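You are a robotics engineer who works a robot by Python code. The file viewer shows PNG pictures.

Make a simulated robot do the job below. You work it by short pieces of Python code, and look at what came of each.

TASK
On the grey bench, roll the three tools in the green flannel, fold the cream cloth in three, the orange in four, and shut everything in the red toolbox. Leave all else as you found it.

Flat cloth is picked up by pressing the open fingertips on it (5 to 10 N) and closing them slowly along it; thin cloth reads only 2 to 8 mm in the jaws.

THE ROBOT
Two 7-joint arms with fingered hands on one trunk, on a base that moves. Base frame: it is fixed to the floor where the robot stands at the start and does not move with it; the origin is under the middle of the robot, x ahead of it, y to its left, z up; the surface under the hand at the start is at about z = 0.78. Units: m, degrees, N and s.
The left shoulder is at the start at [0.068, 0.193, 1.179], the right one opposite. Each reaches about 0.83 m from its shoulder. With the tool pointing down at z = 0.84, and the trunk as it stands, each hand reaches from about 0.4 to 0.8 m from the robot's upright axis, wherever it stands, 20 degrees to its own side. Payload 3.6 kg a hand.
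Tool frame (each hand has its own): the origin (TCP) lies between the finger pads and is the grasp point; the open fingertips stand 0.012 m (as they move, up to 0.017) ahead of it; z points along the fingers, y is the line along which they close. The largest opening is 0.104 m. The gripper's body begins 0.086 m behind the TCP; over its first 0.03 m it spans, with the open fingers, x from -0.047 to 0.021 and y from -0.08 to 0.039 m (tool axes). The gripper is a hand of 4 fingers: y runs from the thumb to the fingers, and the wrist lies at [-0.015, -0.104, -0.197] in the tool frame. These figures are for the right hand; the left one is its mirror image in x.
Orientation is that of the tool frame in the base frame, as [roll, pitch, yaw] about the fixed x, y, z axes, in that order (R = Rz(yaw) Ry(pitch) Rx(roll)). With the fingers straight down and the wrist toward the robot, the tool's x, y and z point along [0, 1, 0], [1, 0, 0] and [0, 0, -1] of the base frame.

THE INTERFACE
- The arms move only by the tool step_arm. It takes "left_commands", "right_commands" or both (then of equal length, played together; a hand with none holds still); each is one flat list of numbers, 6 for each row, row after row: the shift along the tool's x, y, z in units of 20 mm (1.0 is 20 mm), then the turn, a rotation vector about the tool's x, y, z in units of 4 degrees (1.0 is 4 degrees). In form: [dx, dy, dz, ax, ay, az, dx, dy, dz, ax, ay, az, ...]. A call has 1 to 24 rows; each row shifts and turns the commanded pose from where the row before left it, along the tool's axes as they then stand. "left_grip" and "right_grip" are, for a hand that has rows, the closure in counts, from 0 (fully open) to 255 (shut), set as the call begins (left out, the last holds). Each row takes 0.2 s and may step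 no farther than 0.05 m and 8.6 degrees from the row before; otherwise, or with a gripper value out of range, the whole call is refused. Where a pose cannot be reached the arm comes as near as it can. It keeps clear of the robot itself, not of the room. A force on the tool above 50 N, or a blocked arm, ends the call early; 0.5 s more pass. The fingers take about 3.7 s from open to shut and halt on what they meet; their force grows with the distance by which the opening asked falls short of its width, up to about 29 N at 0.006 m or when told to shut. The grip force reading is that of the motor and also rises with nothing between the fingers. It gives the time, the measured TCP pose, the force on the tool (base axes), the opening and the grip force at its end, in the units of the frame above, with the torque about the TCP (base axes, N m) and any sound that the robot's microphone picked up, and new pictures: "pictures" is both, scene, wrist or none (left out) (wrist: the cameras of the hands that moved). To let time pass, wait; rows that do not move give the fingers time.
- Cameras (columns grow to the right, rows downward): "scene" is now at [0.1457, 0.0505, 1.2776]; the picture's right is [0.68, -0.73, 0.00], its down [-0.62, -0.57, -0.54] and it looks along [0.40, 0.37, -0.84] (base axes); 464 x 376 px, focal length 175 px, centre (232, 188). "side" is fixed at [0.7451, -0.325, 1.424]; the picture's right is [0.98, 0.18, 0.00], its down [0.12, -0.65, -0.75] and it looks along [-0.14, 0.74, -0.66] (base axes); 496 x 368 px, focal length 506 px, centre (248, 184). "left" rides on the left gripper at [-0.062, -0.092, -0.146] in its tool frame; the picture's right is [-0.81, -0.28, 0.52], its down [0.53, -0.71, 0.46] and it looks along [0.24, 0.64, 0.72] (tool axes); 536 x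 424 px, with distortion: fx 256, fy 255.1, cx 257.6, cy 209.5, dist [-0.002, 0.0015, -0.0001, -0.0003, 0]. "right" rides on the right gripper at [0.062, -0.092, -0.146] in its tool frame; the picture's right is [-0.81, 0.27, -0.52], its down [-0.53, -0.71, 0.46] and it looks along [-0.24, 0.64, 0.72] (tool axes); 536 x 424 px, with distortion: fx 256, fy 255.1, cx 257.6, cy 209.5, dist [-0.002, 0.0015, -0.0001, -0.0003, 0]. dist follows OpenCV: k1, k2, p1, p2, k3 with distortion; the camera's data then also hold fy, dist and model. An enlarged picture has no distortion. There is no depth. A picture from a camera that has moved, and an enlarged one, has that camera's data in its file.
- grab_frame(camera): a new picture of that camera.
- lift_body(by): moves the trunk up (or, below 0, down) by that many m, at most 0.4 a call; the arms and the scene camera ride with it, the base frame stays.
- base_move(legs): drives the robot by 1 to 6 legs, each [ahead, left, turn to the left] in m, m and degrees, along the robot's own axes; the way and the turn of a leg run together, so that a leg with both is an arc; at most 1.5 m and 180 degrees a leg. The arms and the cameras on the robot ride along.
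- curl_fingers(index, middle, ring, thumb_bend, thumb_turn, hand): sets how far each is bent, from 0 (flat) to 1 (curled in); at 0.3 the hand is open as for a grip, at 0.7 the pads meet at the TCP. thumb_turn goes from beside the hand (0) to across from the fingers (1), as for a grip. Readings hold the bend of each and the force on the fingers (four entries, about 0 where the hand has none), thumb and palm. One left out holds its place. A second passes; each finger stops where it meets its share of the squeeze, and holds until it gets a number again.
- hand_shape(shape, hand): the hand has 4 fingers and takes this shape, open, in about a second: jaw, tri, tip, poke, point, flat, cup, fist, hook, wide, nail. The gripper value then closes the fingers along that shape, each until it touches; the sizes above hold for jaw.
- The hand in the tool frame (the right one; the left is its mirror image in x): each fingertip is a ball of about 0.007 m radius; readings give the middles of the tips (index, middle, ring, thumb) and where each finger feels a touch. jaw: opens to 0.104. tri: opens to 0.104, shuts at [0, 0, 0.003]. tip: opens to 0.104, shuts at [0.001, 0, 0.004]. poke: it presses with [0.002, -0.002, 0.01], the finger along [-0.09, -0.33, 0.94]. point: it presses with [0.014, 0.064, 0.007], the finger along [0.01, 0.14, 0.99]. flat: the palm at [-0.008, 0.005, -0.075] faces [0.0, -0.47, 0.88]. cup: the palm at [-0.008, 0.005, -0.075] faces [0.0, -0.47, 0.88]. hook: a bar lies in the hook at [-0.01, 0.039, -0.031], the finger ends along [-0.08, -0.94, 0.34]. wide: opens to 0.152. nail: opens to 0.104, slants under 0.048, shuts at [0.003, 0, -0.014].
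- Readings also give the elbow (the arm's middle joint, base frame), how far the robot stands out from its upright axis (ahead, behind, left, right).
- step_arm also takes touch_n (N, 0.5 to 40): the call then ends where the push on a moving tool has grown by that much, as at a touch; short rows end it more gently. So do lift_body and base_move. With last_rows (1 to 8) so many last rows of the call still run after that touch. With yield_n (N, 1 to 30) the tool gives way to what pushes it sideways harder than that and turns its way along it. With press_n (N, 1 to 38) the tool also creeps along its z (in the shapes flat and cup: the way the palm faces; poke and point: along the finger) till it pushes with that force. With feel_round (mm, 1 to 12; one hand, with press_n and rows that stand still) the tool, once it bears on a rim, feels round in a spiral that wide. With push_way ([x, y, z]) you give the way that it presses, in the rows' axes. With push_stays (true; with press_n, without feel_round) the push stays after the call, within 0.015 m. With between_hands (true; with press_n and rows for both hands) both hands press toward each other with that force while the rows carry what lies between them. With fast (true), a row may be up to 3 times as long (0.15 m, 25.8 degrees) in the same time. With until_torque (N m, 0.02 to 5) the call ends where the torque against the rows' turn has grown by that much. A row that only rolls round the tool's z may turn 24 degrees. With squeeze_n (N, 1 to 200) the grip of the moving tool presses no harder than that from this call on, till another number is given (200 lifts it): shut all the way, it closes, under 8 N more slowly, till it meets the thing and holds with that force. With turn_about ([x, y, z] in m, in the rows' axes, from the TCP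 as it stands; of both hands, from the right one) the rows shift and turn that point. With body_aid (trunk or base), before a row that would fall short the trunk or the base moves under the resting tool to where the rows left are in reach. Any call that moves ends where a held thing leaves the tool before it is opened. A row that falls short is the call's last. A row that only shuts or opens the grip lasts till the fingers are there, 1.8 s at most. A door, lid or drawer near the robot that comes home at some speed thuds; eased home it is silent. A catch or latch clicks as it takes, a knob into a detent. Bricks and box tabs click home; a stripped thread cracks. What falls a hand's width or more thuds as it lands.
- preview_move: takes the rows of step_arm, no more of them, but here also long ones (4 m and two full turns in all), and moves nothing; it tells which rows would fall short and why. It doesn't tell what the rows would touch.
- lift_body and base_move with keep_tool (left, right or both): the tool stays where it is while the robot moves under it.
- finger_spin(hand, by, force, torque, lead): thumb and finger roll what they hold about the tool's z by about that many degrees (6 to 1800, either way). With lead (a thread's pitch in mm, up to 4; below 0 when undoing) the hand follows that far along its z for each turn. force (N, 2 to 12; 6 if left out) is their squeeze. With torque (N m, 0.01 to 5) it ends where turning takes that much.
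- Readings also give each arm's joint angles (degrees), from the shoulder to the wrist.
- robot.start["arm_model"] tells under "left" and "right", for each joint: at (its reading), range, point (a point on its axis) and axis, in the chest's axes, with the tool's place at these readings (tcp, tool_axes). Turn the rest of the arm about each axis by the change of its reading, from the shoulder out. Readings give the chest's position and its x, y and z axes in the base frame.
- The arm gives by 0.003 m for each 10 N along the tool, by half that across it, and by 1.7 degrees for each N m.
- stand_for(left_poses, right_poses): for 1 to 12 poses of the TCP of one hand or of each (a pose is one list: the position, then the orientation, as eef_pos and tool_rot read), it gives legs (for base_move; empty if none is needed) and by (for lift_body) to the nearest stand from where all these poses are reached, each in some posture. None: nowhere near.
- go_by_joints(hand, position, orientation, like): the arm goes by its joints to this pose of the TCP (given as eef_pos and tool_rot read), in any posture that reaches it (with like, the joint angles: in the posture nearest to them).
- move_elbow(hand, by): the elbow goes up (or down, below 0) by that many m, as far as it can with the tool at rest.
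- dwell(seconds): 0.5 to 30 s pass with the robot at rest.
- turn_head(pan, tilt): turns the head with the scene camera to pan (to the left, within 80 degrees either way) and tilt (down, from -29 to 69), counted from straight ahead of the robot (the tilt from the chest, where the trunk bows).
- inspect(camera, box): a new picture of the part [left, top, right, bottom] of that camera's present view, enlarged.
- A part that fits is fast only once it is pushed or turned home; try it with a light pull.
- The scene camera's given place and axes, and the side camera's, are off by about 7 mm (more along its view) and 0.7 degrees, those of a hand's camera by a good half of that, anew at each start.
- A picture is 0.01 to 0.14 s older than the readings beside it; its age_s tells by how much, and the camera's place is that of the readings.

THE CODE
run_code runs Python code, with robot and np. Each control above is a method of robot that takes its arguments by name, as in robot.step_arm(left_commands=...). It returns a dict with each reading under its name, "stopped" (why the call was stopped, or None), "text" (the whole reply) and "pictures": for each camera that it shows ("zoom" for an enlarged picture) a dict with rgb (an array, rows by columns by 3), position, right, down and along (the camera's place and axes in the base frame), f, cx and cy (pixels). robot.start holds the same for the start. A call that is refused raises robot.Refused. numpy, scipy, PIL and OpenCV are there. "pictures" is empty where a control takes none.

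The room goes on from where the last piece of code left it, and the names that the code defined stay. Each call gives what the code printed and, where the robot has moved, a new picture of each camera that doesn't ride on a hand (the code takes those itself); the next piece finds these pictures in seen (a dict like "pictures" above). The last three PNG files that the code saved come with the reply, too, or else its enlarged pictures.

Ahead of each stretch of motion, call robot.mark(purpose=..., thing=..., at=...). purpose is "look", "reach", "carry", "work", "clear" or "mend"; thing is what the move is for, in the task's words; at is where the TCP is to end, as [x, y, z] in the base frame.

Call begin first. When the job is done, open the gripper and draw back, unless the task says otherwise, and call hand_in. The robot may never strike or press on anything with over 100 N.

Request:
begin()

```text
The code runs in /workdir/runs/start0.
t: 0.0
left_eef_pos: [0.3485, 0.4758, 0.9767]
left_tool_rot: [180.0, 0.1, 89.9]
left_contact_force: [0.0, 0.0, 0.0]
left_torque: [0.0, 0.0, 0.0]
left_width: 0.1037
left_finger_force: 0.1
left_shape: jaw
left_bend: [0.3, 0.3, 0.3, 0.3, 0.97]
left_finger forces: [0.0, 0.1, 0.1, 0.0, 0.0, 0.1]
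left_fingertips: [[-0.0061, 0.058, 0.0035], [0.0112, 0.0595, 0.004], [0.0276, 0.06, 0.0], [-0.0007, -0.0592, 0.0024]]
left_joint angles: [-26.2, 59.8, 68.0, 121.0, 78.4, -70.8, 2.7]
left_elbow: [-0.033, 0.476, 1.091]
right_eef_pos: [0.4689, 0.0396, 0.9279]
right_tool_rot: [180.0, 0.0, 90.0]
right_contact_force: [0.0, 0.0, 0.0]
right_torque: [0.0, 0.0, 0.0]
right_width: 0.1037
right_finger_force: 0.0
right_shape: jaw
right_bend: [0.3, 0.3, 0.3, 0.3, 0.97]
right_finger forces: [0.0, 0.0, 0.1, 0.0, 0.0, 0.1]
right_fingertips: [[0.006, 0.0582, 0.0027], [-0.0103, 0.0593, 0.0039], [-0.0277, 0.0596, -0.0001], [0.0006, -0.0589, 0.0018]]
right_joint angles: [103.1, 18.5, -86.2, 115.2, -139.7, 97.4, -88.5]
right_elbow: [0.364, -0.264, 1.107]
trunk travel left (down, up): [-0.412, 0.124]
robot x, y, heading: [-0.0015, 0.0001, 0.0]
stands out: [0.54, 0.26, 0.56, 0.32]
chest position: [0.0502, -0.0, 1.1885]
chest axes: [[0.8893, 0.0, -0.4574], [0.0, 1.0, 0.0], [0.4574, 0.0, 0.8893]]
head pan, tilt: [42.9, 57.2]
at 0 s; pictures: scene, side
```

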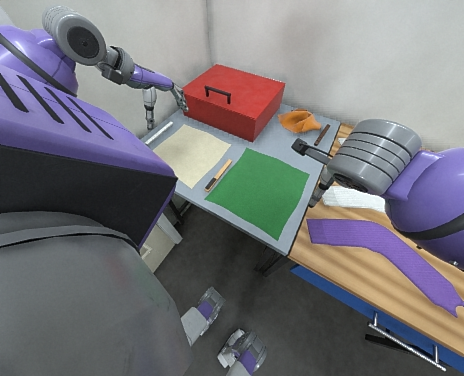

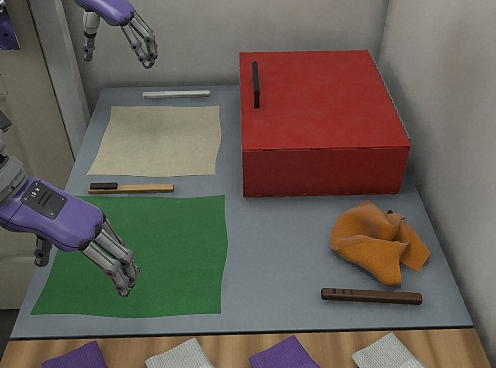

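```python
import numpy as np, json
from PIL import Image
print({k:(v if k not in('pictures','arm_model','text') else '...') for k,v in robot.start.items()})
print(robot.start['arm_model'])
for k,v in robot.start['pictures'].items():
    print(k,{a:(b if a!='rgb' else b.shape) for a,b in v.items()})
def save(p,name,scale=1):
    im=Image.fromarray(np.asarray(p['rgb']).astype(np.uint8))
    if scale!=1: im=im.resize((int(im.width*scale),int(im.height*scale)),Image.LANCZOS)
    im.save(name)
r=robot.inspect(camera='side',box=[0,0,496,368])
print({a:(b if a!='rgb' else b.shape) for a,b in r['pictures']['zoom'].items()})
z1=r['pictures']['zoom']; save(z1,'a.png')
r=robot.inspect(camera='scene',box=[130,50,360,260])
z2=r['pictures']['zoom']; save(z2,'b.png')
print({a:(b if a!='rgb' else b.shape) for a,b in r['pictures']['zoom'].items()})
```

```text
{'stopped': None, 'text': '...', 't': 0.0, 'left_eef_pos': [0.3485, 0.4758, 0.9767], 'left_tool_rot': [180.0, 0.1, 89.9], 'left_contact_force': [0.0, 0.0, 0.0], 'left_torque': [0.0, 0.0, 0.0], 'left_width': 0.1037, 'left_finger_force': 0.1, 'left_shape': 'jaw', 'left_bend': [0.3, 0.3, 0.3, 0.3, 0.97], 'left_finger forces': [0.0, 0.1, 0.1, 0.0, 0.0, 0.1], 'left_fingertips': [[-0.0061, 0.058, 0.0035], [0.0112, 0.0595, 0.004], [0.0276, 0.06, 0.0], [-0.0007, -0.0592, 0.0024]], 'left_joint angles': [-26.2, 59.8, 68.0, 121.0, 78.4, -70.8, 2.7], 'left_elbow': [-0.033, 0.476, 1.091], 'right_eef_pos': [0.4689, 0.0396, 0.9279], 'right_tool_rot': [180.0, 0.0, 90.0], 'right_contact_force': [0.0, 0.0, 0.0], 'right_torque': [0.0, 0.0, 0.0], 'right_width': 0.1037, 'right_finger_force': 0.0, 'right_shape': 'jaw', 'right_bend': [0.3, 0.3, 0.3, 0.3, 0.97], 'right_finger forces': [0.0, 0.0, 0.1, 0.0, 0.0, 0.1], 'right_fingertips': [[0.006, 0.0582, 0.0027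], [-0.0103, 0.0593, 0.0039], [-0.0277, 0.0596, -0.0001], [0.0006, -0.0589, 0.0018]], 'right_joint angles': [103.1, 18.5, -86.2, 115.2, -139.7, 97.4, -88.5], 'right_elbow': [0.364, -0.264, 1.107], 'trunk travel left (down, up)': [-0.412, 0.124], 'robot x, y, heading': [-0.0015, 0.0001, 0.0], 'stands out': [0.54, 0.26, 0.56, 0.32], 'chest position': [0.0502, -0.0, 1.1885], 'chest axes': [[0.8893, 0.0, -0.4574], [0.0, 1.0, 0.0], [0.4574, 0.0, 0.8893]], 'head pan, tilt': [42.9, 57.2], 'pictures': '...', 'arm_model': '...'}
{'left': {'at': [-26.23, 59.79, 67.95, 120.99, 78.39, -70.77, 2.66], 'range': [[-66.0, 170.0], [-23.0, 147.0], [-147.0, 147.0], [2.0, 144.0], [-164.0, 164.0], [-115.0, 115.0], [-172.0, 172.0]], 'point': [[0.02, 0.1246, 0.0], [0.02, 0.1926, 0.0], [-0.0008, 0.2735, -0.0423], [-0.0293, 0.4758, -0.1247], [0.0407, 0.5003, -0.0626], [0.1791, 0.4915, 0.0757], [0.2286, 0.4913, 0.0517]], 'axis': [[0.0, -1.0, 0.0], [0.897, 0.0, -0.4419], [0.2224, -0.8642, 0.4514], [0.6881, -0.1889, -0.7006], [-0.7066, 0.045, -0.7062], [-0.023, -0.9989, -0.0406], [-0.9005, 0.0031, 0.4349]], 'slides': [False, False, False, False, False, False, False], 'tcp': [0.3621, 0.4758, -0.052], 'tool_axes': [[0.0029, 1.0, -0.0011], [0.8893, -0.002, 0.4574], [0.4574, -0.0023, -0.8893]]}, 'right': {'at': [103.06, 18.54, -86.22, 115.15, -139.67, 97.36, -88.5], 'range': [[-66.0, 170.0], [-23.0, 147.0], [-147.0, 147.0], [2.0, 144.0], [-164.0, 164.0], [-115.0, 115.0], [-172.0, 172.0]], 'point': [[0.02, -0.1246, 0.0], [0.02, -0.1926, 0.0], [0.1064, -0.2224, 0.0201], [0.3167, -0.2642, 0.0708], [0.3331, -0.1695, 0.0811], [0.3084, 0.0247, 0.0874], [0.3579, 0.0246, 0.0634]], 'axis': [[0.0, -1.0, 0.0], [0.226, 0.0, -0.9741], [0.9236, -0.3179, 0.2143], [-0.2459, -0.0625, 0.9673], [-0.1263, 0.9915, 0.0319],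 [-0.4346, -0.0264, -0.9003], [0.9006, -0.0004, -0.4347]], 'slides': [False, False, False, False, False, False, False], 'tcp': [0.4915, 0.0396, -0.0402], 'tool_axes': [[0.0003, 1.0, -0.0003], [0.8891, -0.0001, 0.4576], [0.4576, -0.0004, -0.8891]]}}
scene {'position': array([0.1457, 0.0505, 1.2776]), 'right': array([ 0.6806, -0.7326,  0.    ]), 'down': array([-0.6158, -0.5721, -0.5418]), 'along': array([ 0.3969,  0.3687, -0.8405]), 'f': 174.6, 'cx': 232.0, 'cy': 188.0, 'age_s': 0.031, 'rgb': (376, 464, 3)}
right {'position': array([0.3766, 0.1028, 1.0745]), 'right': array([ 0.2747, -0.8104,  0.5175]), 'down': array([-0.7137, -0.5325, -0.4549]), 'along': array([ 0.6443, -0.2444, -0.7247]), 'f': 256.0, 'cx': 257.6, 'cy': 209.5, 'fy': 255.1, 'dist': array([-0.002 ,  0.0015, -0.0001, -0.0003,  0.    ]), 'model': 'radial', 'age_s': 0.022, 'rgb': (424, 536, 3)}
left {'position': array([0.2563, 0.414 , 1.1238]), 'right': array([-0.2774, -0.8107, -0.5154]), 'down': array([-0.7122,  0.5337, -0.4561]), 'along': array([ 0.6448,  0.2405, -0.7255]), 'f': 256.0, 'cx': 257.6, 'cy': 209.5, 'fy': 255.1, 'dist': array([-0.002 ,  0.0015, -0.0001, -0.0003,  0.    ]), 'model': 'radial', 'age_s': 0.021, 'rgb': (424, 536, 3)}
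side {'position': array([ 0.7451, -0.325 ,  1.424 ]), 'right': array([0.9834, 0.1817, 0.    ]), 'down': array([ 0.1192, -0.6451, -0.7548]), 'along': array([-0.1371,  0.7422, -0.656 ]), 'f': 505.5, 'cx': 248.0, 'cy': 184.0, 'age_s': 0.024, 'rgb': (368, 496, 3)}
{'position': array([ 0.7451, -0.325 ,  1.424 ]), 'right': array([0.9834, 0.1817, 0.    ]), 'down': array([ 0.1192, -0.6451, -0.7548]), 'along': array([-0.1371,  0.7422, -0.656 ]), 'f': 505.5, 'cx': 248.0, 'cy': 184.0, 'age_s': 0.024, 'rgb': (368, 496, 3)}
{'position': array([0.1457, 0.0505, 1.2776]), 'right': array([ 0.6806, -0.7326,  0.    ]), 'down': array([-0.6158, -0.5721, -0.5418]), 'along': array([ 0.3969,  0.3687, -0.8405]), 'f': 312.6, 'cx': 208.7, 'cy': 247.1, 'age_s': 0.031, 'rgb': (376, 464, 3)}
at 0 s; pictures: a.png, b.png
```

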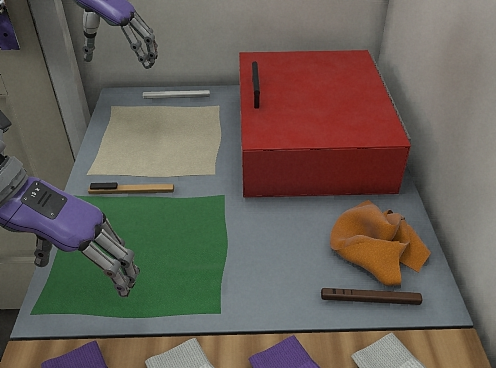

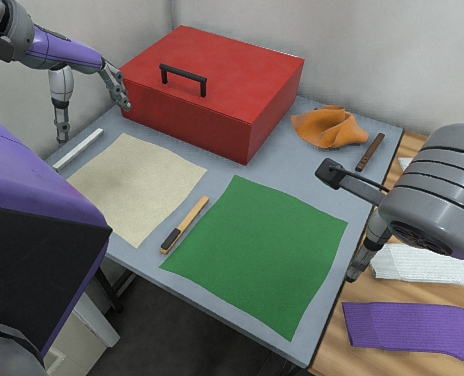

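```python
def zoom(cam,box,name=None,scale=2):
    r=robot.inspect(camera=cam,box=list(box)); p=r['pictures']['zoom']
    if name: save(p,name,scale)
    return p
zs1=zoom('side',[300,185,460,320],'a.png')
zs2=zoom('side',[70,70,250,210],'b.png')
zs3=zoom('side',[220,35,430,210],'c.png')
```

```text
at 0 s; pictures: a.png, b.png, c.png
```

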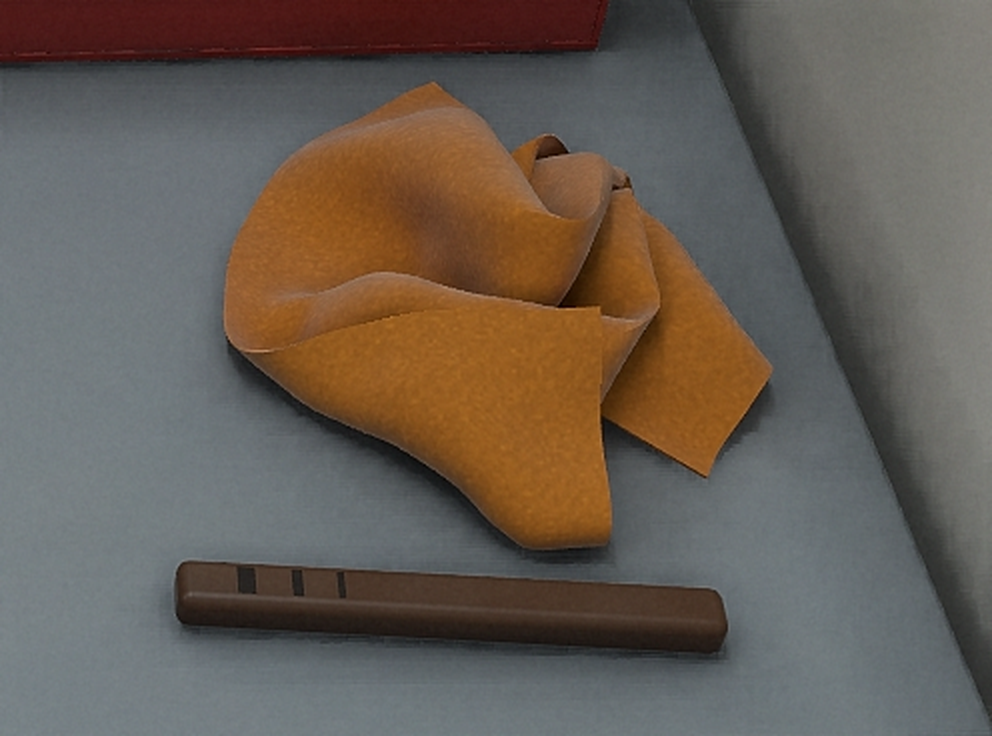

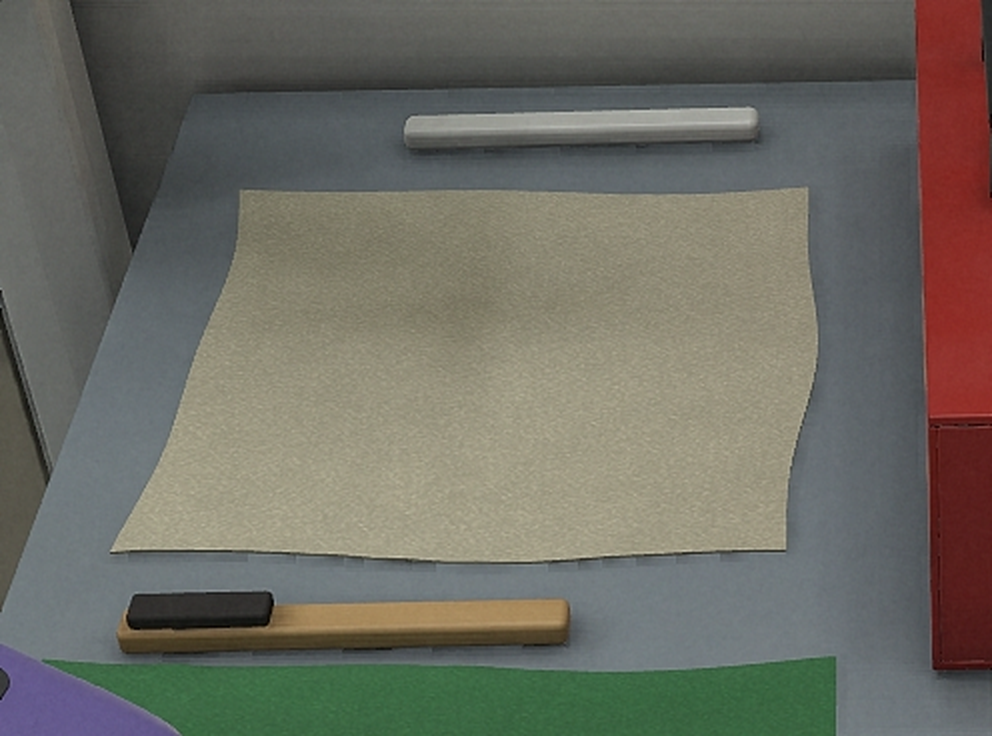

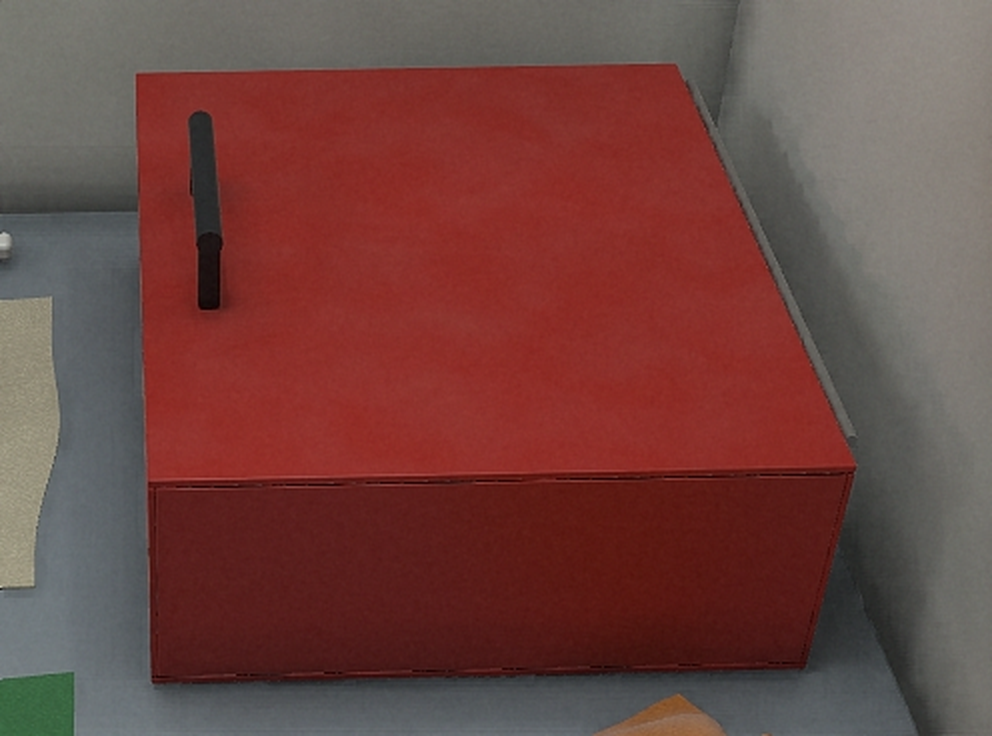

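```python
zc1=zoom('scene',[170,55,300,160],'a.png')
pl=robot.grab_frame(camera='left')['pictures']['left']; save(pl,'b.png',2)
pr=robot.grab_frame(camera='right')['pictures']['right']; save(pr,'c.png',2)
```

```text
at 0 s; pictures: a.png, b.png, c.png
```

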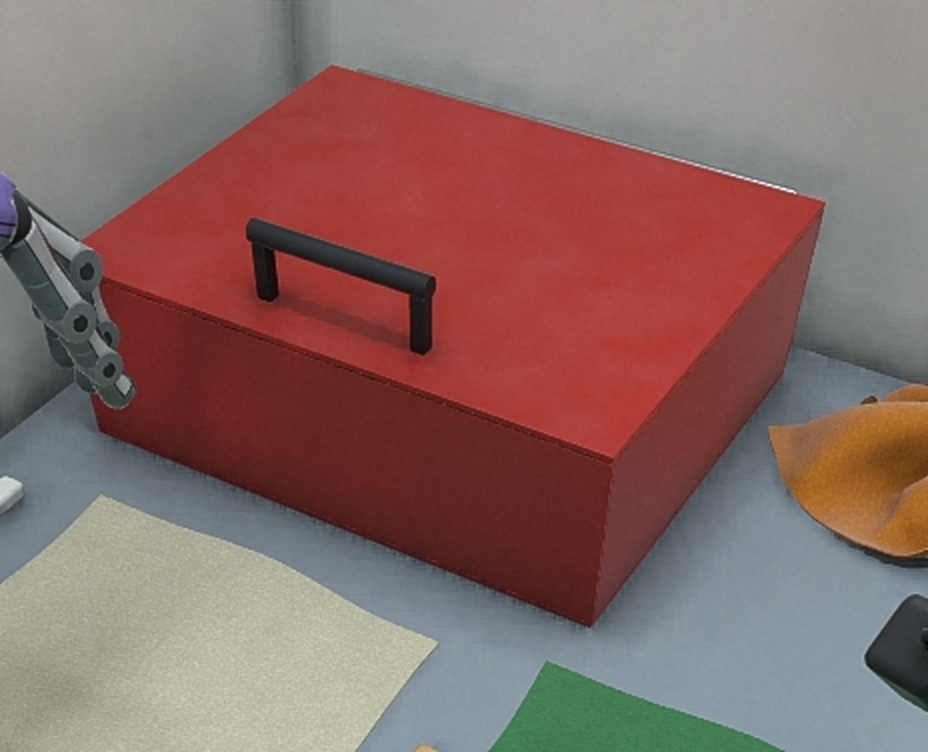

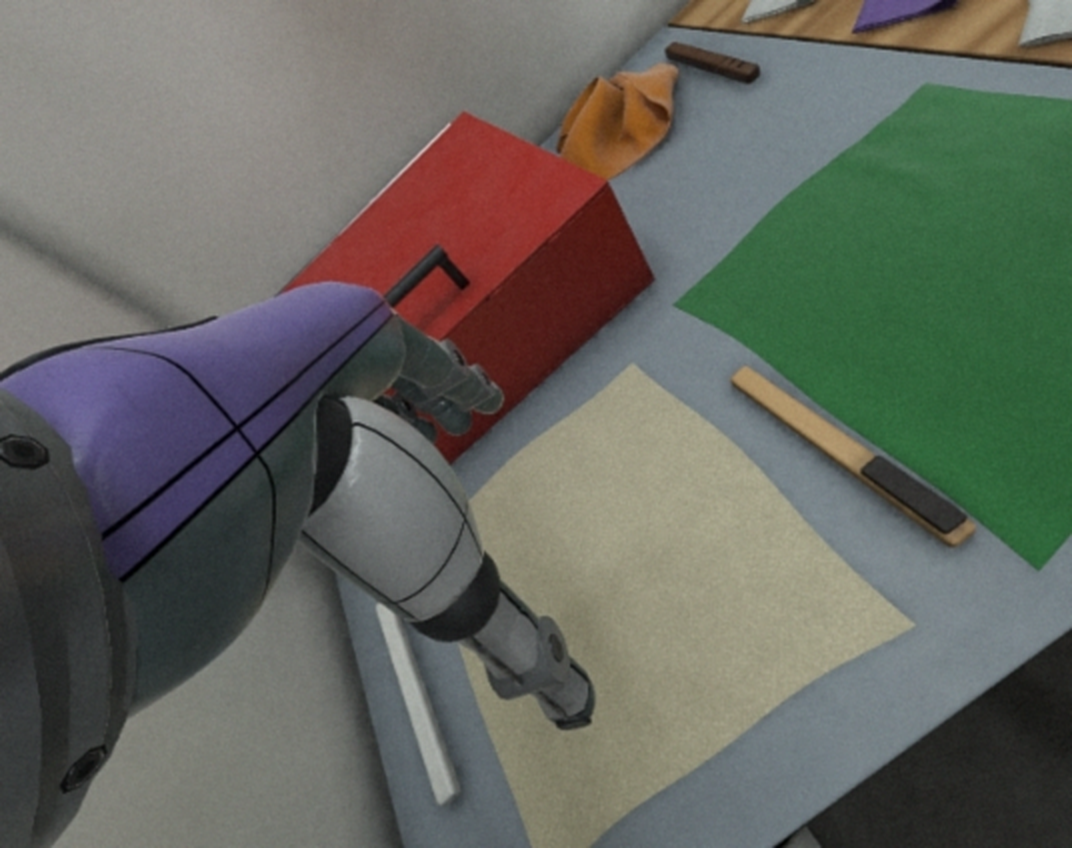

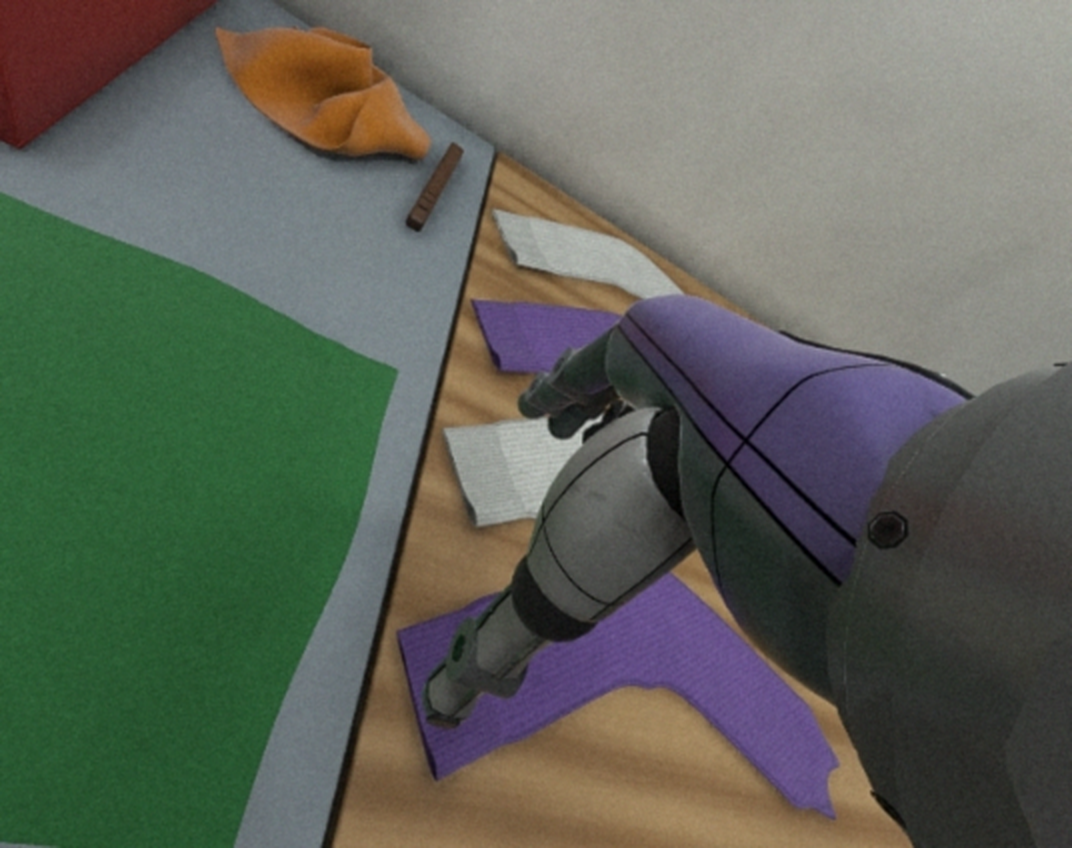

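```python
import cv2
from scipy.spatial.transform import Rotation as Rot
np.set_printoptions(precision=4,suppress=True,linewidth=160)
def ray(p,u,v):
    fy=p.get('fy',p['f'])
    d=np.array(p['along'])+(u-p['cx'])/p['f']*np.array(p['right'])+(v-p['cy'])/fy*np.array(p['down'])
    return np.array(p['position']),d/np.linalg.norm(d)
def onz(p,u,v,z,s=1):
    o,d=ray(p,u/s,v/s); return o+d*(z-o[2])/d[2]
def proj(p,X):
    X=np.asarray(X,float)-p['position']; zc=X@p['along']; fy=p.get('fy',p['f'])
    return np.stack([p['cx']+p['f']*(X@p['right'])/zc,p['cy']+fy*(X@p['down'])/zc],-1)
def tri(*obs):
    A=np.zeros((3,3));b=np.zeros(3);R=[]
    for p,u,v,s in obs:
        o,d=ray(p,u/s,v/s);M=np.eye(3)-np.outer(d,d);A+=M;b+=M@o;R.append((o,M))
    X=np.linalg.solve(A,b)
    return X,[round(float(np.linalg.norm(M@(X-o))),4) for o,M in R]
def ortho(p,z=0.78,xr=(0.2,1.0),yr=(-0.1,0.9),res=0.001,name=None,grid=0.05):
    # picture: up = +x, left = +y
    xs=np.arange(xr[1],xr[0],-res); ys=np.arange(yr[1],yr[0],-res)
    Xg,Yg=np.meshgrid(xs,ys,indexing='ij')
    P=np.stack([Xg,Yg,np.full_like(Xg,z)],-1)
    uv=proj(p,P).astype(np.float32)
    im=cv2.remap(np.asarray(p['rgb']).astype(np.uint8),uv[...,0]-0.5,uv[...,1]-0.5,cv2.INTER_CUBIC)
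    im=im.copy()
    if grid:
        ov=im.copy()
        for x in np.arange(np.ceil(xr[0]/grid)*grid,xr[1],grid):
            r_=int(round((xr[1]-x)/res)); cv2.line(ov,(0,r_),(im.shape[1],r_),(255,255,255),1)
        for y in np.arange(np.ceil(yr[0]/grid)*grid,yr[1],grid):
            c_=int(round((yr[1]-y)/res)); cv2.line(ov,(c_,0),(c_,im.shape[0]),(255,255,255),1)
        im=cv2.addWeighted(im,0.75,ov,0.25,0)
        for x in np.arange(np.ceil(xr[0]/grid)*grid,xr[1],grid):
            r_=int(round((xr[1]-x)/res)); cv2.putText(im,'%.2f'%x,(2,r_-2),0,0.4,(255,255,0),1)
        for y in np.arange(np.ceil(yr[0]/grid)*grid,yr[1],grid):
            c_=int(round((yr[1]-y)/res)); cv2.putText(im,'%.2f'%y,(c_-14,12),0,0.4,(255,255,0),1)
    if name: Image.fromarray(im).save(name)
    return im
S0=robot.start['pictures']
print('cream far right corner',tri((zs2,808,188,2),(zc1,102,495,2)))
print('cream near right',tri((zs2,786,550,2),(zc1,437,641,2),(pl,633,364,2)))
print('green corner',tri((zs2,836,657,2),(zc1,547,661,2),(pl,674,304,2)))
print('box bottom corner',tri((zs3,152,684,2),(zc1,592,628,2),(pl,654,280,2)))
print('box top front right',tri((zs3,148,481,2),(zc1,612,457,2),(pl,608,180,2)))
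print('box top back right',tri((zs3,855,466,2),(zc1,825,201,2),(pl,464,112,2)))
print('box top back left',tri((zs3,678,64,2),(zc1,331,65,2)))
print('handle right end',tri((zs3,209,243,2),(zc1,430,286,2),(pl,440,252,2)))
print('handle left end',tri((zs3,200,120,2),(zc1,252,229,2)))
ortho(S0['side'],name='a.png');ortho(z2,name='b.png');ortho(pl,name='c.png');
```

```text
cream far right corner (array([0.4911, 0.6682, 0.7741]), [0.0052, 0.0052])
cream near right (array([0.5387, 0.4154, 0.7795]), [0.0045, 0.0056, 0.0035])
green corner (array([0.5698, 0.3596, 0.7796]), [0.0051, 0.0062, 0.0037])
box bottom corner (array([0.6067, 0.3584, 0.7802]), [0.0042, 0.0059, 0.0032])
box top front right (array([0.6052, 0.3579, 0.8935]), [0.0047, 0.0062, 0.0037])
box top back right (array([0.8906, 0.4189, 0.8926]), [0.0066, 0.0073, 0.0048])
box top back left (array([0.8208, 0.7866, 0.8862]), [0.0066, 0.0066])
handle right end (array([0.6091, 0.4872, 0.9293]), [0.0046, 0.006, 0.0028])
handle left end (array([0.5863, 0.6034, 0.9255]), [0.0056, 0.0056])
at 0 s; pictures: a.png, b.png, c.png
```

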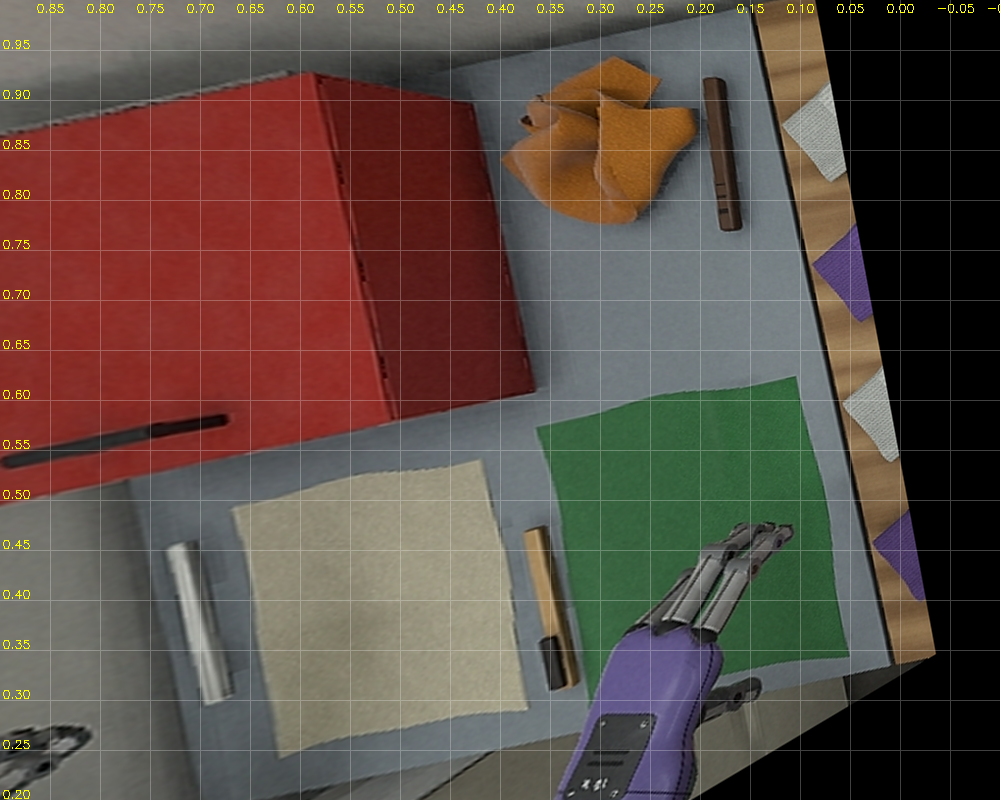

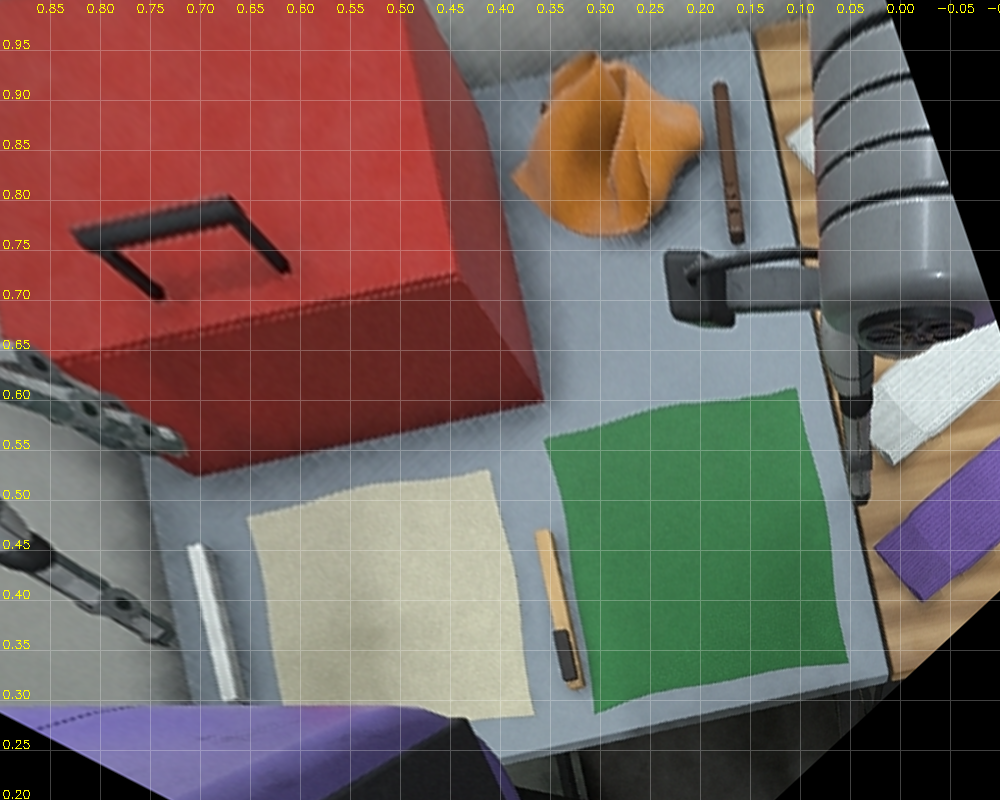

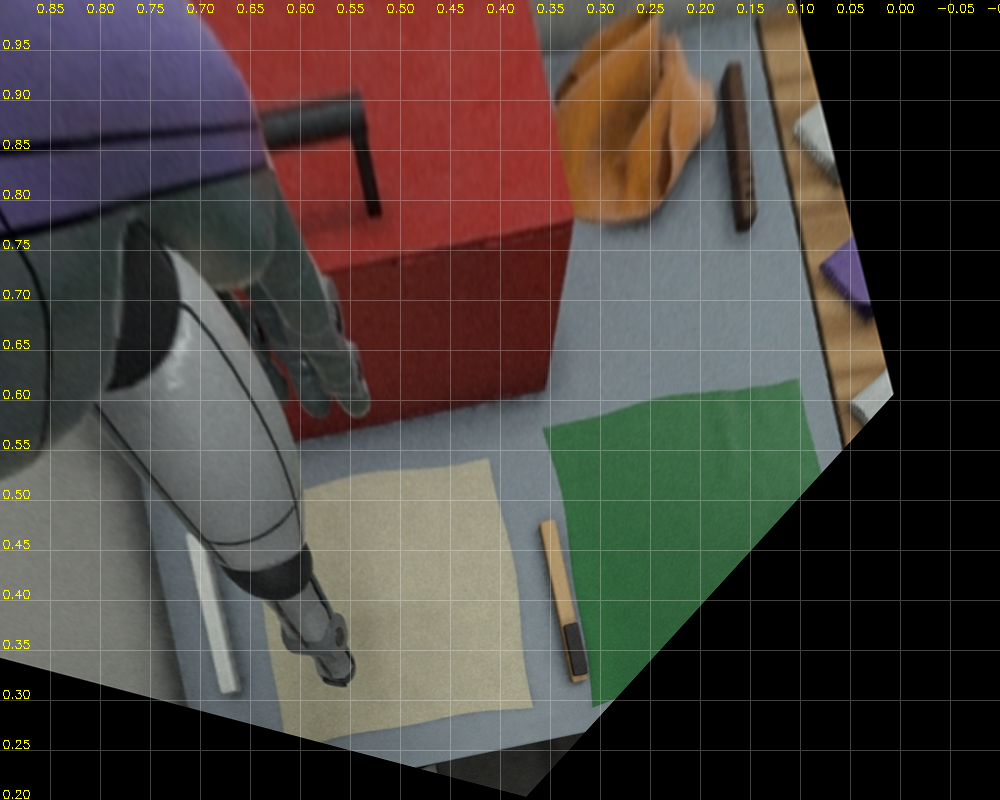

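```python
TH=np.radians(11.5); CB=np.array([[np.cos(TH),-np.sin(TH),0],[np.sin(TH),np.cos(TH),0],[0,0,1]])
def W(b): return np.asarray(b,float)@CB.T      # bench -> base
def B(w): return np.asarray(w,float)@CB        # base -> bench
def line2(o1,d1,o2,d2):
    t=np.linalg.solve(np.array([d1[:2],-d2[:2]]).T,(o2-o1)[:2]); return o1+t[0]*d1
print('room corner',B(line2(*ray(zs3,730/2,50/2),*ray(zc1,296/2,40/2))))
for n,(u,v) in dict(front_left=(193,94)).items(): print(n,B(onz(zs2,u,v,0.78,2)))
for n,(u,v) in dict(back_right=(474,326),front_right=(10,338)).items(): print(n,B(onz(S0['side'],u,v,0.78)))
print('left edge',B(onz(zs2,915,80,0.78,2)),'back edge',B(onz(zs1,690,0,0.78,2)),B(onz(zs1,990,725,0.78,2)))
def orthoB(p,z=0.78,ur=(0.28,1.02),vr=(-0.1,0.7),res=0.0008,name=None,grid=0.05,img=None):
    us=np.arange(ur[1],ur[0],-res); vs=np.arange(vr[1],vr[0],-res)
    Ug,Vg=np.meshgrid(us,vs,indexing='ij')
    P=W(np.stack([Ug,Vg,np.full_like(Ug,z)],-1))
    uv=proj(p,P).astype(np.float32)
    im=cv2.remap(np.asarray(p['rgb']).astype(np.uint8),uv[...,0]-0.5,uv[...,1]-0.5,cv2.INTER_CUBIC).copy()
    if grid:
        ov=im.copy()
        U=np.arange(np.ceil(ur[0]/grid)*grid,ur[1],grid);V=np.arange(np.ceil(vr[0]/grid)*grid,vr[1],grid)
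        for x in U:
            r_=int(round((ur[1]-x)/res)); cv2.line(ov,(0,r_),(im.shape[1],r_),(255,255,255),1)
        for y in V:
            c_=int(round((vr[1]-y)/res)); cv2.line(ov,(c_,0),(c_,im.shape[0]),(255,255,255),1)
        im=cv2.addWeighted(im,0.75,ov,0.25,0)
        for x in U:
            r_=int(round((ur[1]-x)/res)); cv2.putText(im,'%.2f'%x,(2,r_-2),0,0.4,(255,255,0),1)
        for y in V:
            c_=int(round((vr[1]-y)/res)); cv2.putText(im,'%.2f'%y,(c_-14,12),0,0.4,(255,255,0),1)
    if name: Image.fromarray(im).save(name)
    return im
orthoB(S0['side'],name='a.png')
zt1=zoom('side',[80,160,180,215],'b.png')
zt2=zoom('scene',[195,150,245,200],'c.png')
r=robot.preview_move(right_commands=[0,0,-1,0,0,0]); print(r)
```

```text
room corner [1.0071 0.6689 0.8714]
front_left [0.3233 0.6446 0.78  ]
back_right [ 1.0046 -0.0498  0.78  ]
front_right [ 0.3304 -0.0576  0.78  ]
left edge [0.6647 0.6515 0.78  ] back edge [1.0033 0.265  0.78  ] [ 1.0045 -0.036   0.78  ]
{'stopped': None, 'text': 'every row is in reach\nright fingertips at the last pose, as now bent (base frame): [[0.527, 0.046, 0.945], [0.528, 0.029, 0.944], [0.528, 0.012, 0.948], [0.41, 0.04, 0.946]]', 'every row is in reach': '', 'right fingertips at the last pose, as now bent (base frame)': [[0.527, 0.046, 0.945], [0.528, 0.029, 0.944], [0.528, 0.012, 0.948], [0.41, 0.04, 0.946]], 'pictures': {}}
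at 0 s; pictures: scene, side, a.png, b.png, c.png
```

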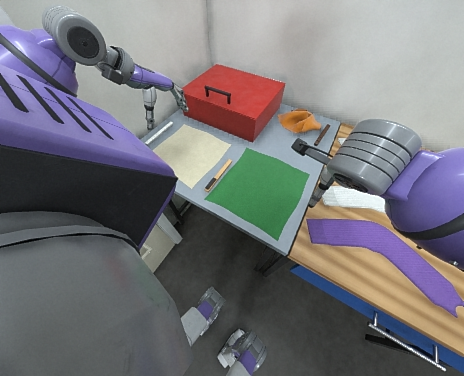

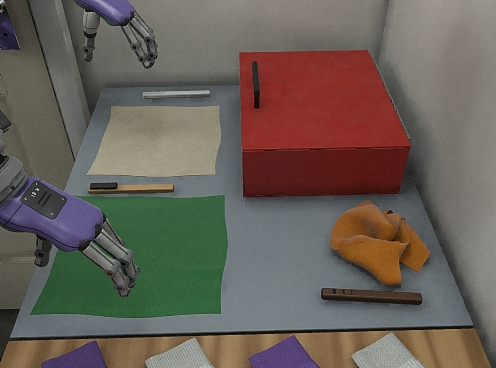

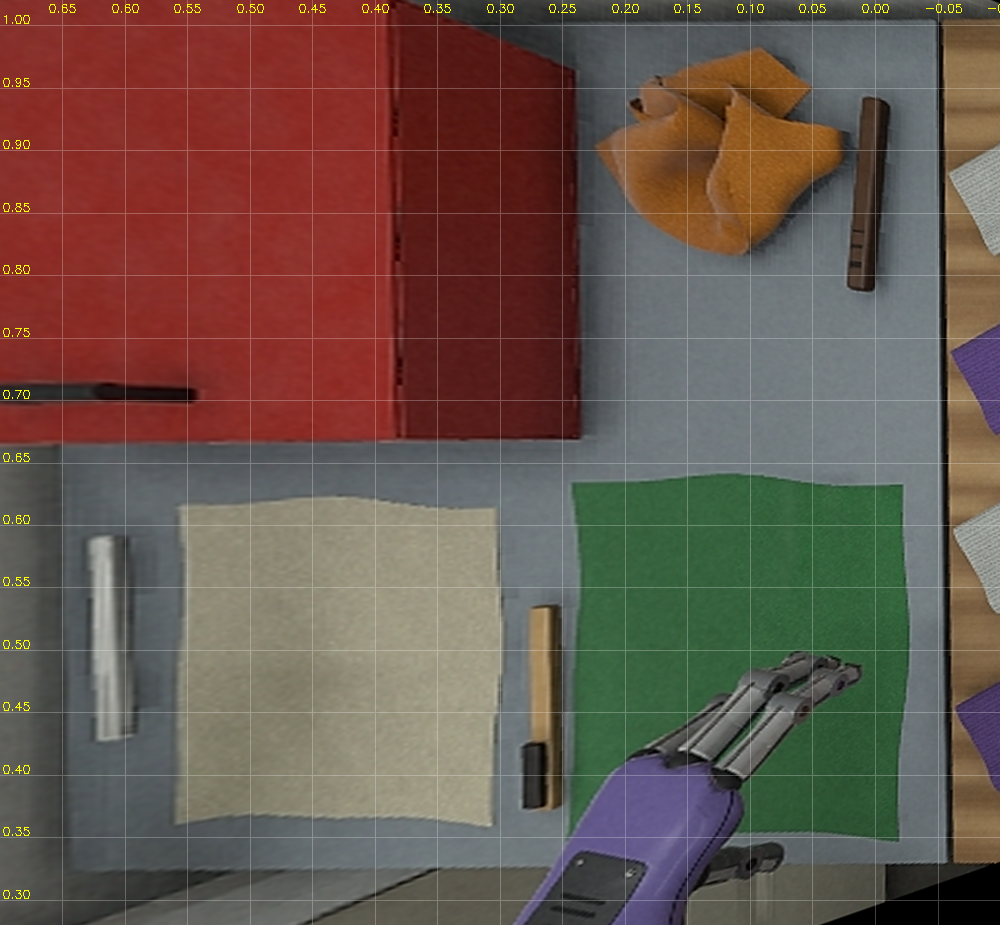

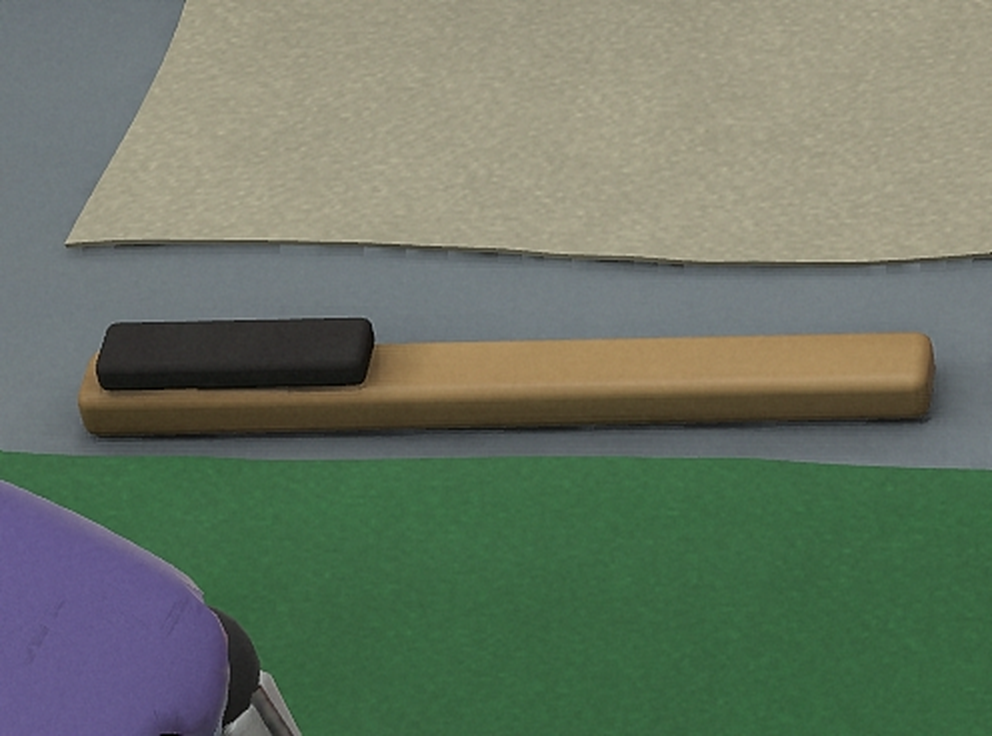

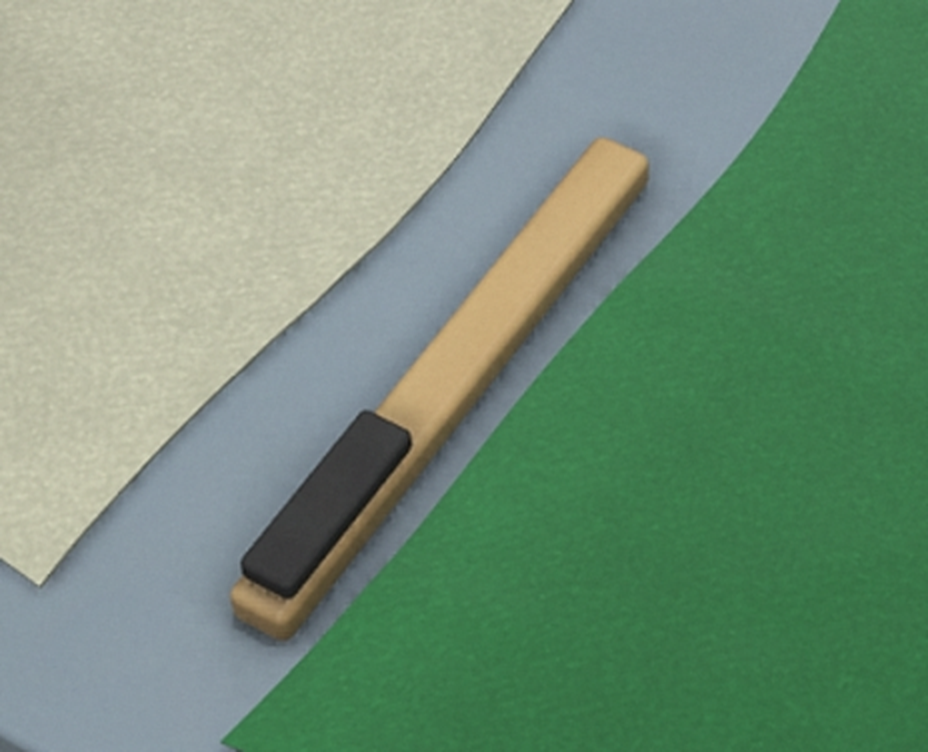

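```python
from scipy.optimize import least_squares
from scipy.spatial.transform import Slerp
R0=np.array([[0,1,0],[1,0,0],[0,0,-1]],float).T
def RB(yaw=0,tilt=0,side=0):
    # bench-frame attitude -> base matrix. tilt>0: fingers point toward tool +y ; side>0: fingers point toward tool +x
    return CB@Rot.from_euler('z',yaw,degrees=True).as_matrix()@R0@Rot.from_euler('x',-tilt,degrees=True).as_matrix()@Rot.from_euler('y',side,degrees=True).as_matrix()
def rpy(R): return Rot.from_matrix(R).as_euler('xyz',degrees=True).tolist()
def Rm(e): return Rot.from_euler('xyz',e,degrees=True).as_matrix()
def P6(b,R): return [*W(b).tolist(),*rpy(R)]
print(B(RB(0,20)[:,2]),B(RB(0,0,20)[:,2]))
AM=robot.start['arm_model']
def fk(h,q,cp,cR):
    m=AM[h]; R=np.eye(3); t=np.zeros(3); pts=[]
    for i in range(7):
        p=np.array(m['point'][i]);a=np.array(m['axis'][i]);a=a/np.linalg.norm(a)
        pts.append(R@p+t)
        Ri=Rot.from_rotvec(a*np.radians(q[i]-m['at'][i])).as_matrix()
        t=t+R@(p-Ri@p); R=R@Ri
    tcp=R@np.array(m['tcp'])+t; Rt=R@np.array(m['tool_axes']).T
    return cp+cR@tcp,cR@Rt,np.array(pts)@cR.T+cp
last=robot.start
def chest(r=None):
    r=r or last; return np.array(r['chest position']),np.array(r['chest axes']).T
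for h in('left','right'):
    p,R,pts=fk(h,last[h+'_joint angles'],*chest()); print(h,p,rpy(R),pts[[1,3,5]])
brown=P6([0.86,0.005,0.79],RB(90)); brush=P6([0.46,0.26,0.79],RB(90)); white=P6([0.51,0.6,0.79],RB(90))
plR=P6([0.43,0.11,0.79],RB(0))
for nm,kw in dict(brown=dict(right_poses=[brown]),brownplace=dict(right_poses=[brown,plR]),white=dict(left_poses=[white]),whiteplace=dict(left_poses=[white,plR]),
   allp=dict(left_poses=[white,plR],right_poses=[brown,brush,plR]),
   fold=dict(left_poses=[P6([0.37,0.21,0.79],RB(0)),P6([0.63,0.21,0.79],RB(0))],right_poses=[P6([0.37,0.01,0.79],RB(0)),P6([0.63,0.01,0.79],RB(0))])).items():
    print(nm,robot.stand_for(**kw)['text'])
```

```text
[ 0.342  -0.     -0.9397] [-0.      0.342  -0.9397]
left [0.3486 0.4758 0.9771] [179.95529700811898, 0.13517290304717847, 89.91037008414668] [[ 0.068   0.1926  1.1794]
 [-0.0328  0.4758  1.091 ]
 [ 0.2441  0.4915  1.1743]]
right [0.4688 0.0399 0.9285] [179.90426670312834, 0.012690994074134288, 90.04950089207165] [[ 0.068  -0.1926  1.1794]
 [ 0.3643 -0.264   1.1068]
 [ 0.3641  0.0249  1.1256]]
brown legs: [[0.225, -0.3, 0.0], [0.0, 0.0, 90.0]]
by: -0.2
brownplace legs: [[0.225, -0.3, 0.0], [0.0, 0.0, 90.0]]
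by: -0.2
white legs: []
by: -0.2
whiteplace legs: [[0.075, 0.075, 0.0]]
by: 0.0
allp legs: None
by: None
fold legs: [[0.0, 0.075, 0.0], [0.0, 0.0, 15.0]]
by: 0.0
at 0 s; pictures: scene, side
```

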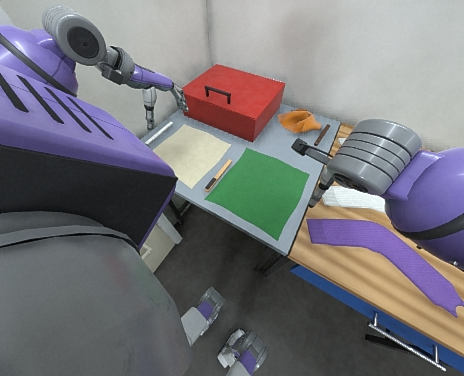

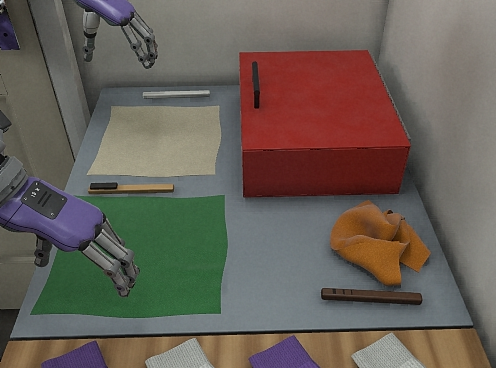

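```python
for u in (0.86,0.83):
  for side in (0,-12,-25,-40):
    for yaw in (90,):
        r=robot.stand_for(right_poses=[P6([u,0.005,0.79],RB(yaw,0,side))]); print(u,side,yaw,B(RB(yaw,0,side)[:,2]),r.get('legs'),r.get('by'))
for side in (0,12,25):
    r=robot.stand_for(left_poses=[P6([0.84,0.005,0.79],RB(-90,0,side))]); print('L',side,r.get('legs'),r.get('by'))
for tilt in (0,20,40):
    r=robot.stand_for(right_poses=[P6([0.9,0.11,0.82],RB(0,tilt,0))]); print('orange',tilt,r.get('legs'),r.get('by'))
print('feet',onz(S0['scene'],212,290,0.03),onz(S0['scene'],252,333,0.03),onz(S0['scene'],225,362,0.03))
zz=zoom('scene',[120,180,400,376],'a.png')
```

```text
0.86 0 90 [ 0.  0. -1.] [[0.225, -0.3, 0.0], [0.0, 0.0, 90.0]] -0.2
0.86 -12 90 [ 0.2079 -0.     -0.9781] [[0.075, 0.075, 0.0], [0.0, 0.0, 60.0]] -0.2
0.86 -25 90 [ 0.4226 -0.     -0.9063] [[0.075, 0.0, 0.0], [0.0, 0.0, 60.0]] -0.3
0.86 -40 90 [ 0.6428 -0.     -0.766 ] [[0.075, 0.075, 0.0], [0.0, 0.0, 30.0]] -0.3
0.83 0 90 [ 0.  0. -1.] [[0.075, 0.075, 0.0], [0.0, 0.0, 60.0]] -0.2
0.83 -12 90 [ 0.2079 -0.     -0.9781] [[0.075, 0.075, 0.0], [0.0, 0.0, 60.0]] -0.2
0.83 -25 90 [ 0.4226 -0.     -0.9063] [[0.075, 0.15, 0.0], [0.0, 0.0, 30.0]] -0.3
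0.83 -40 90 [ 0.6428 -0.     -0.766 ] [[0.075, 0.075, 0.0], [0.0, 0.0, 15.0]] -0.3
L 0 [[0.075, 0.15, 0.0], [0.0, 0.0, -30.0]] -0.3
L 12 [[0.075, 0.15, 0.0], [0.0, 0.0, -30.0]] -0.3
L 25 [[0.075, 0.075, 0.0], [0.0, 0.0, -30.0]] -0.2
orange 0 [[0.075, 0.15, 0.0], [0.0, 0.0, 60.0]] -0.2
orange 20 [[0.075, 0.15, 0.0], [0.0, 0.0, 30.0]] -0.2
orange 40 [[0.075, 0.15, 0.0], [0.0, 0.0, 15.0]] -0.3
feet [0.1017 0.1782 0.03  ] [ 0.1104 -0.1335  0.03  ] [-0.0749 -0.105   0.03  ]
at 0 s; pictures: scene, side, a.png
```

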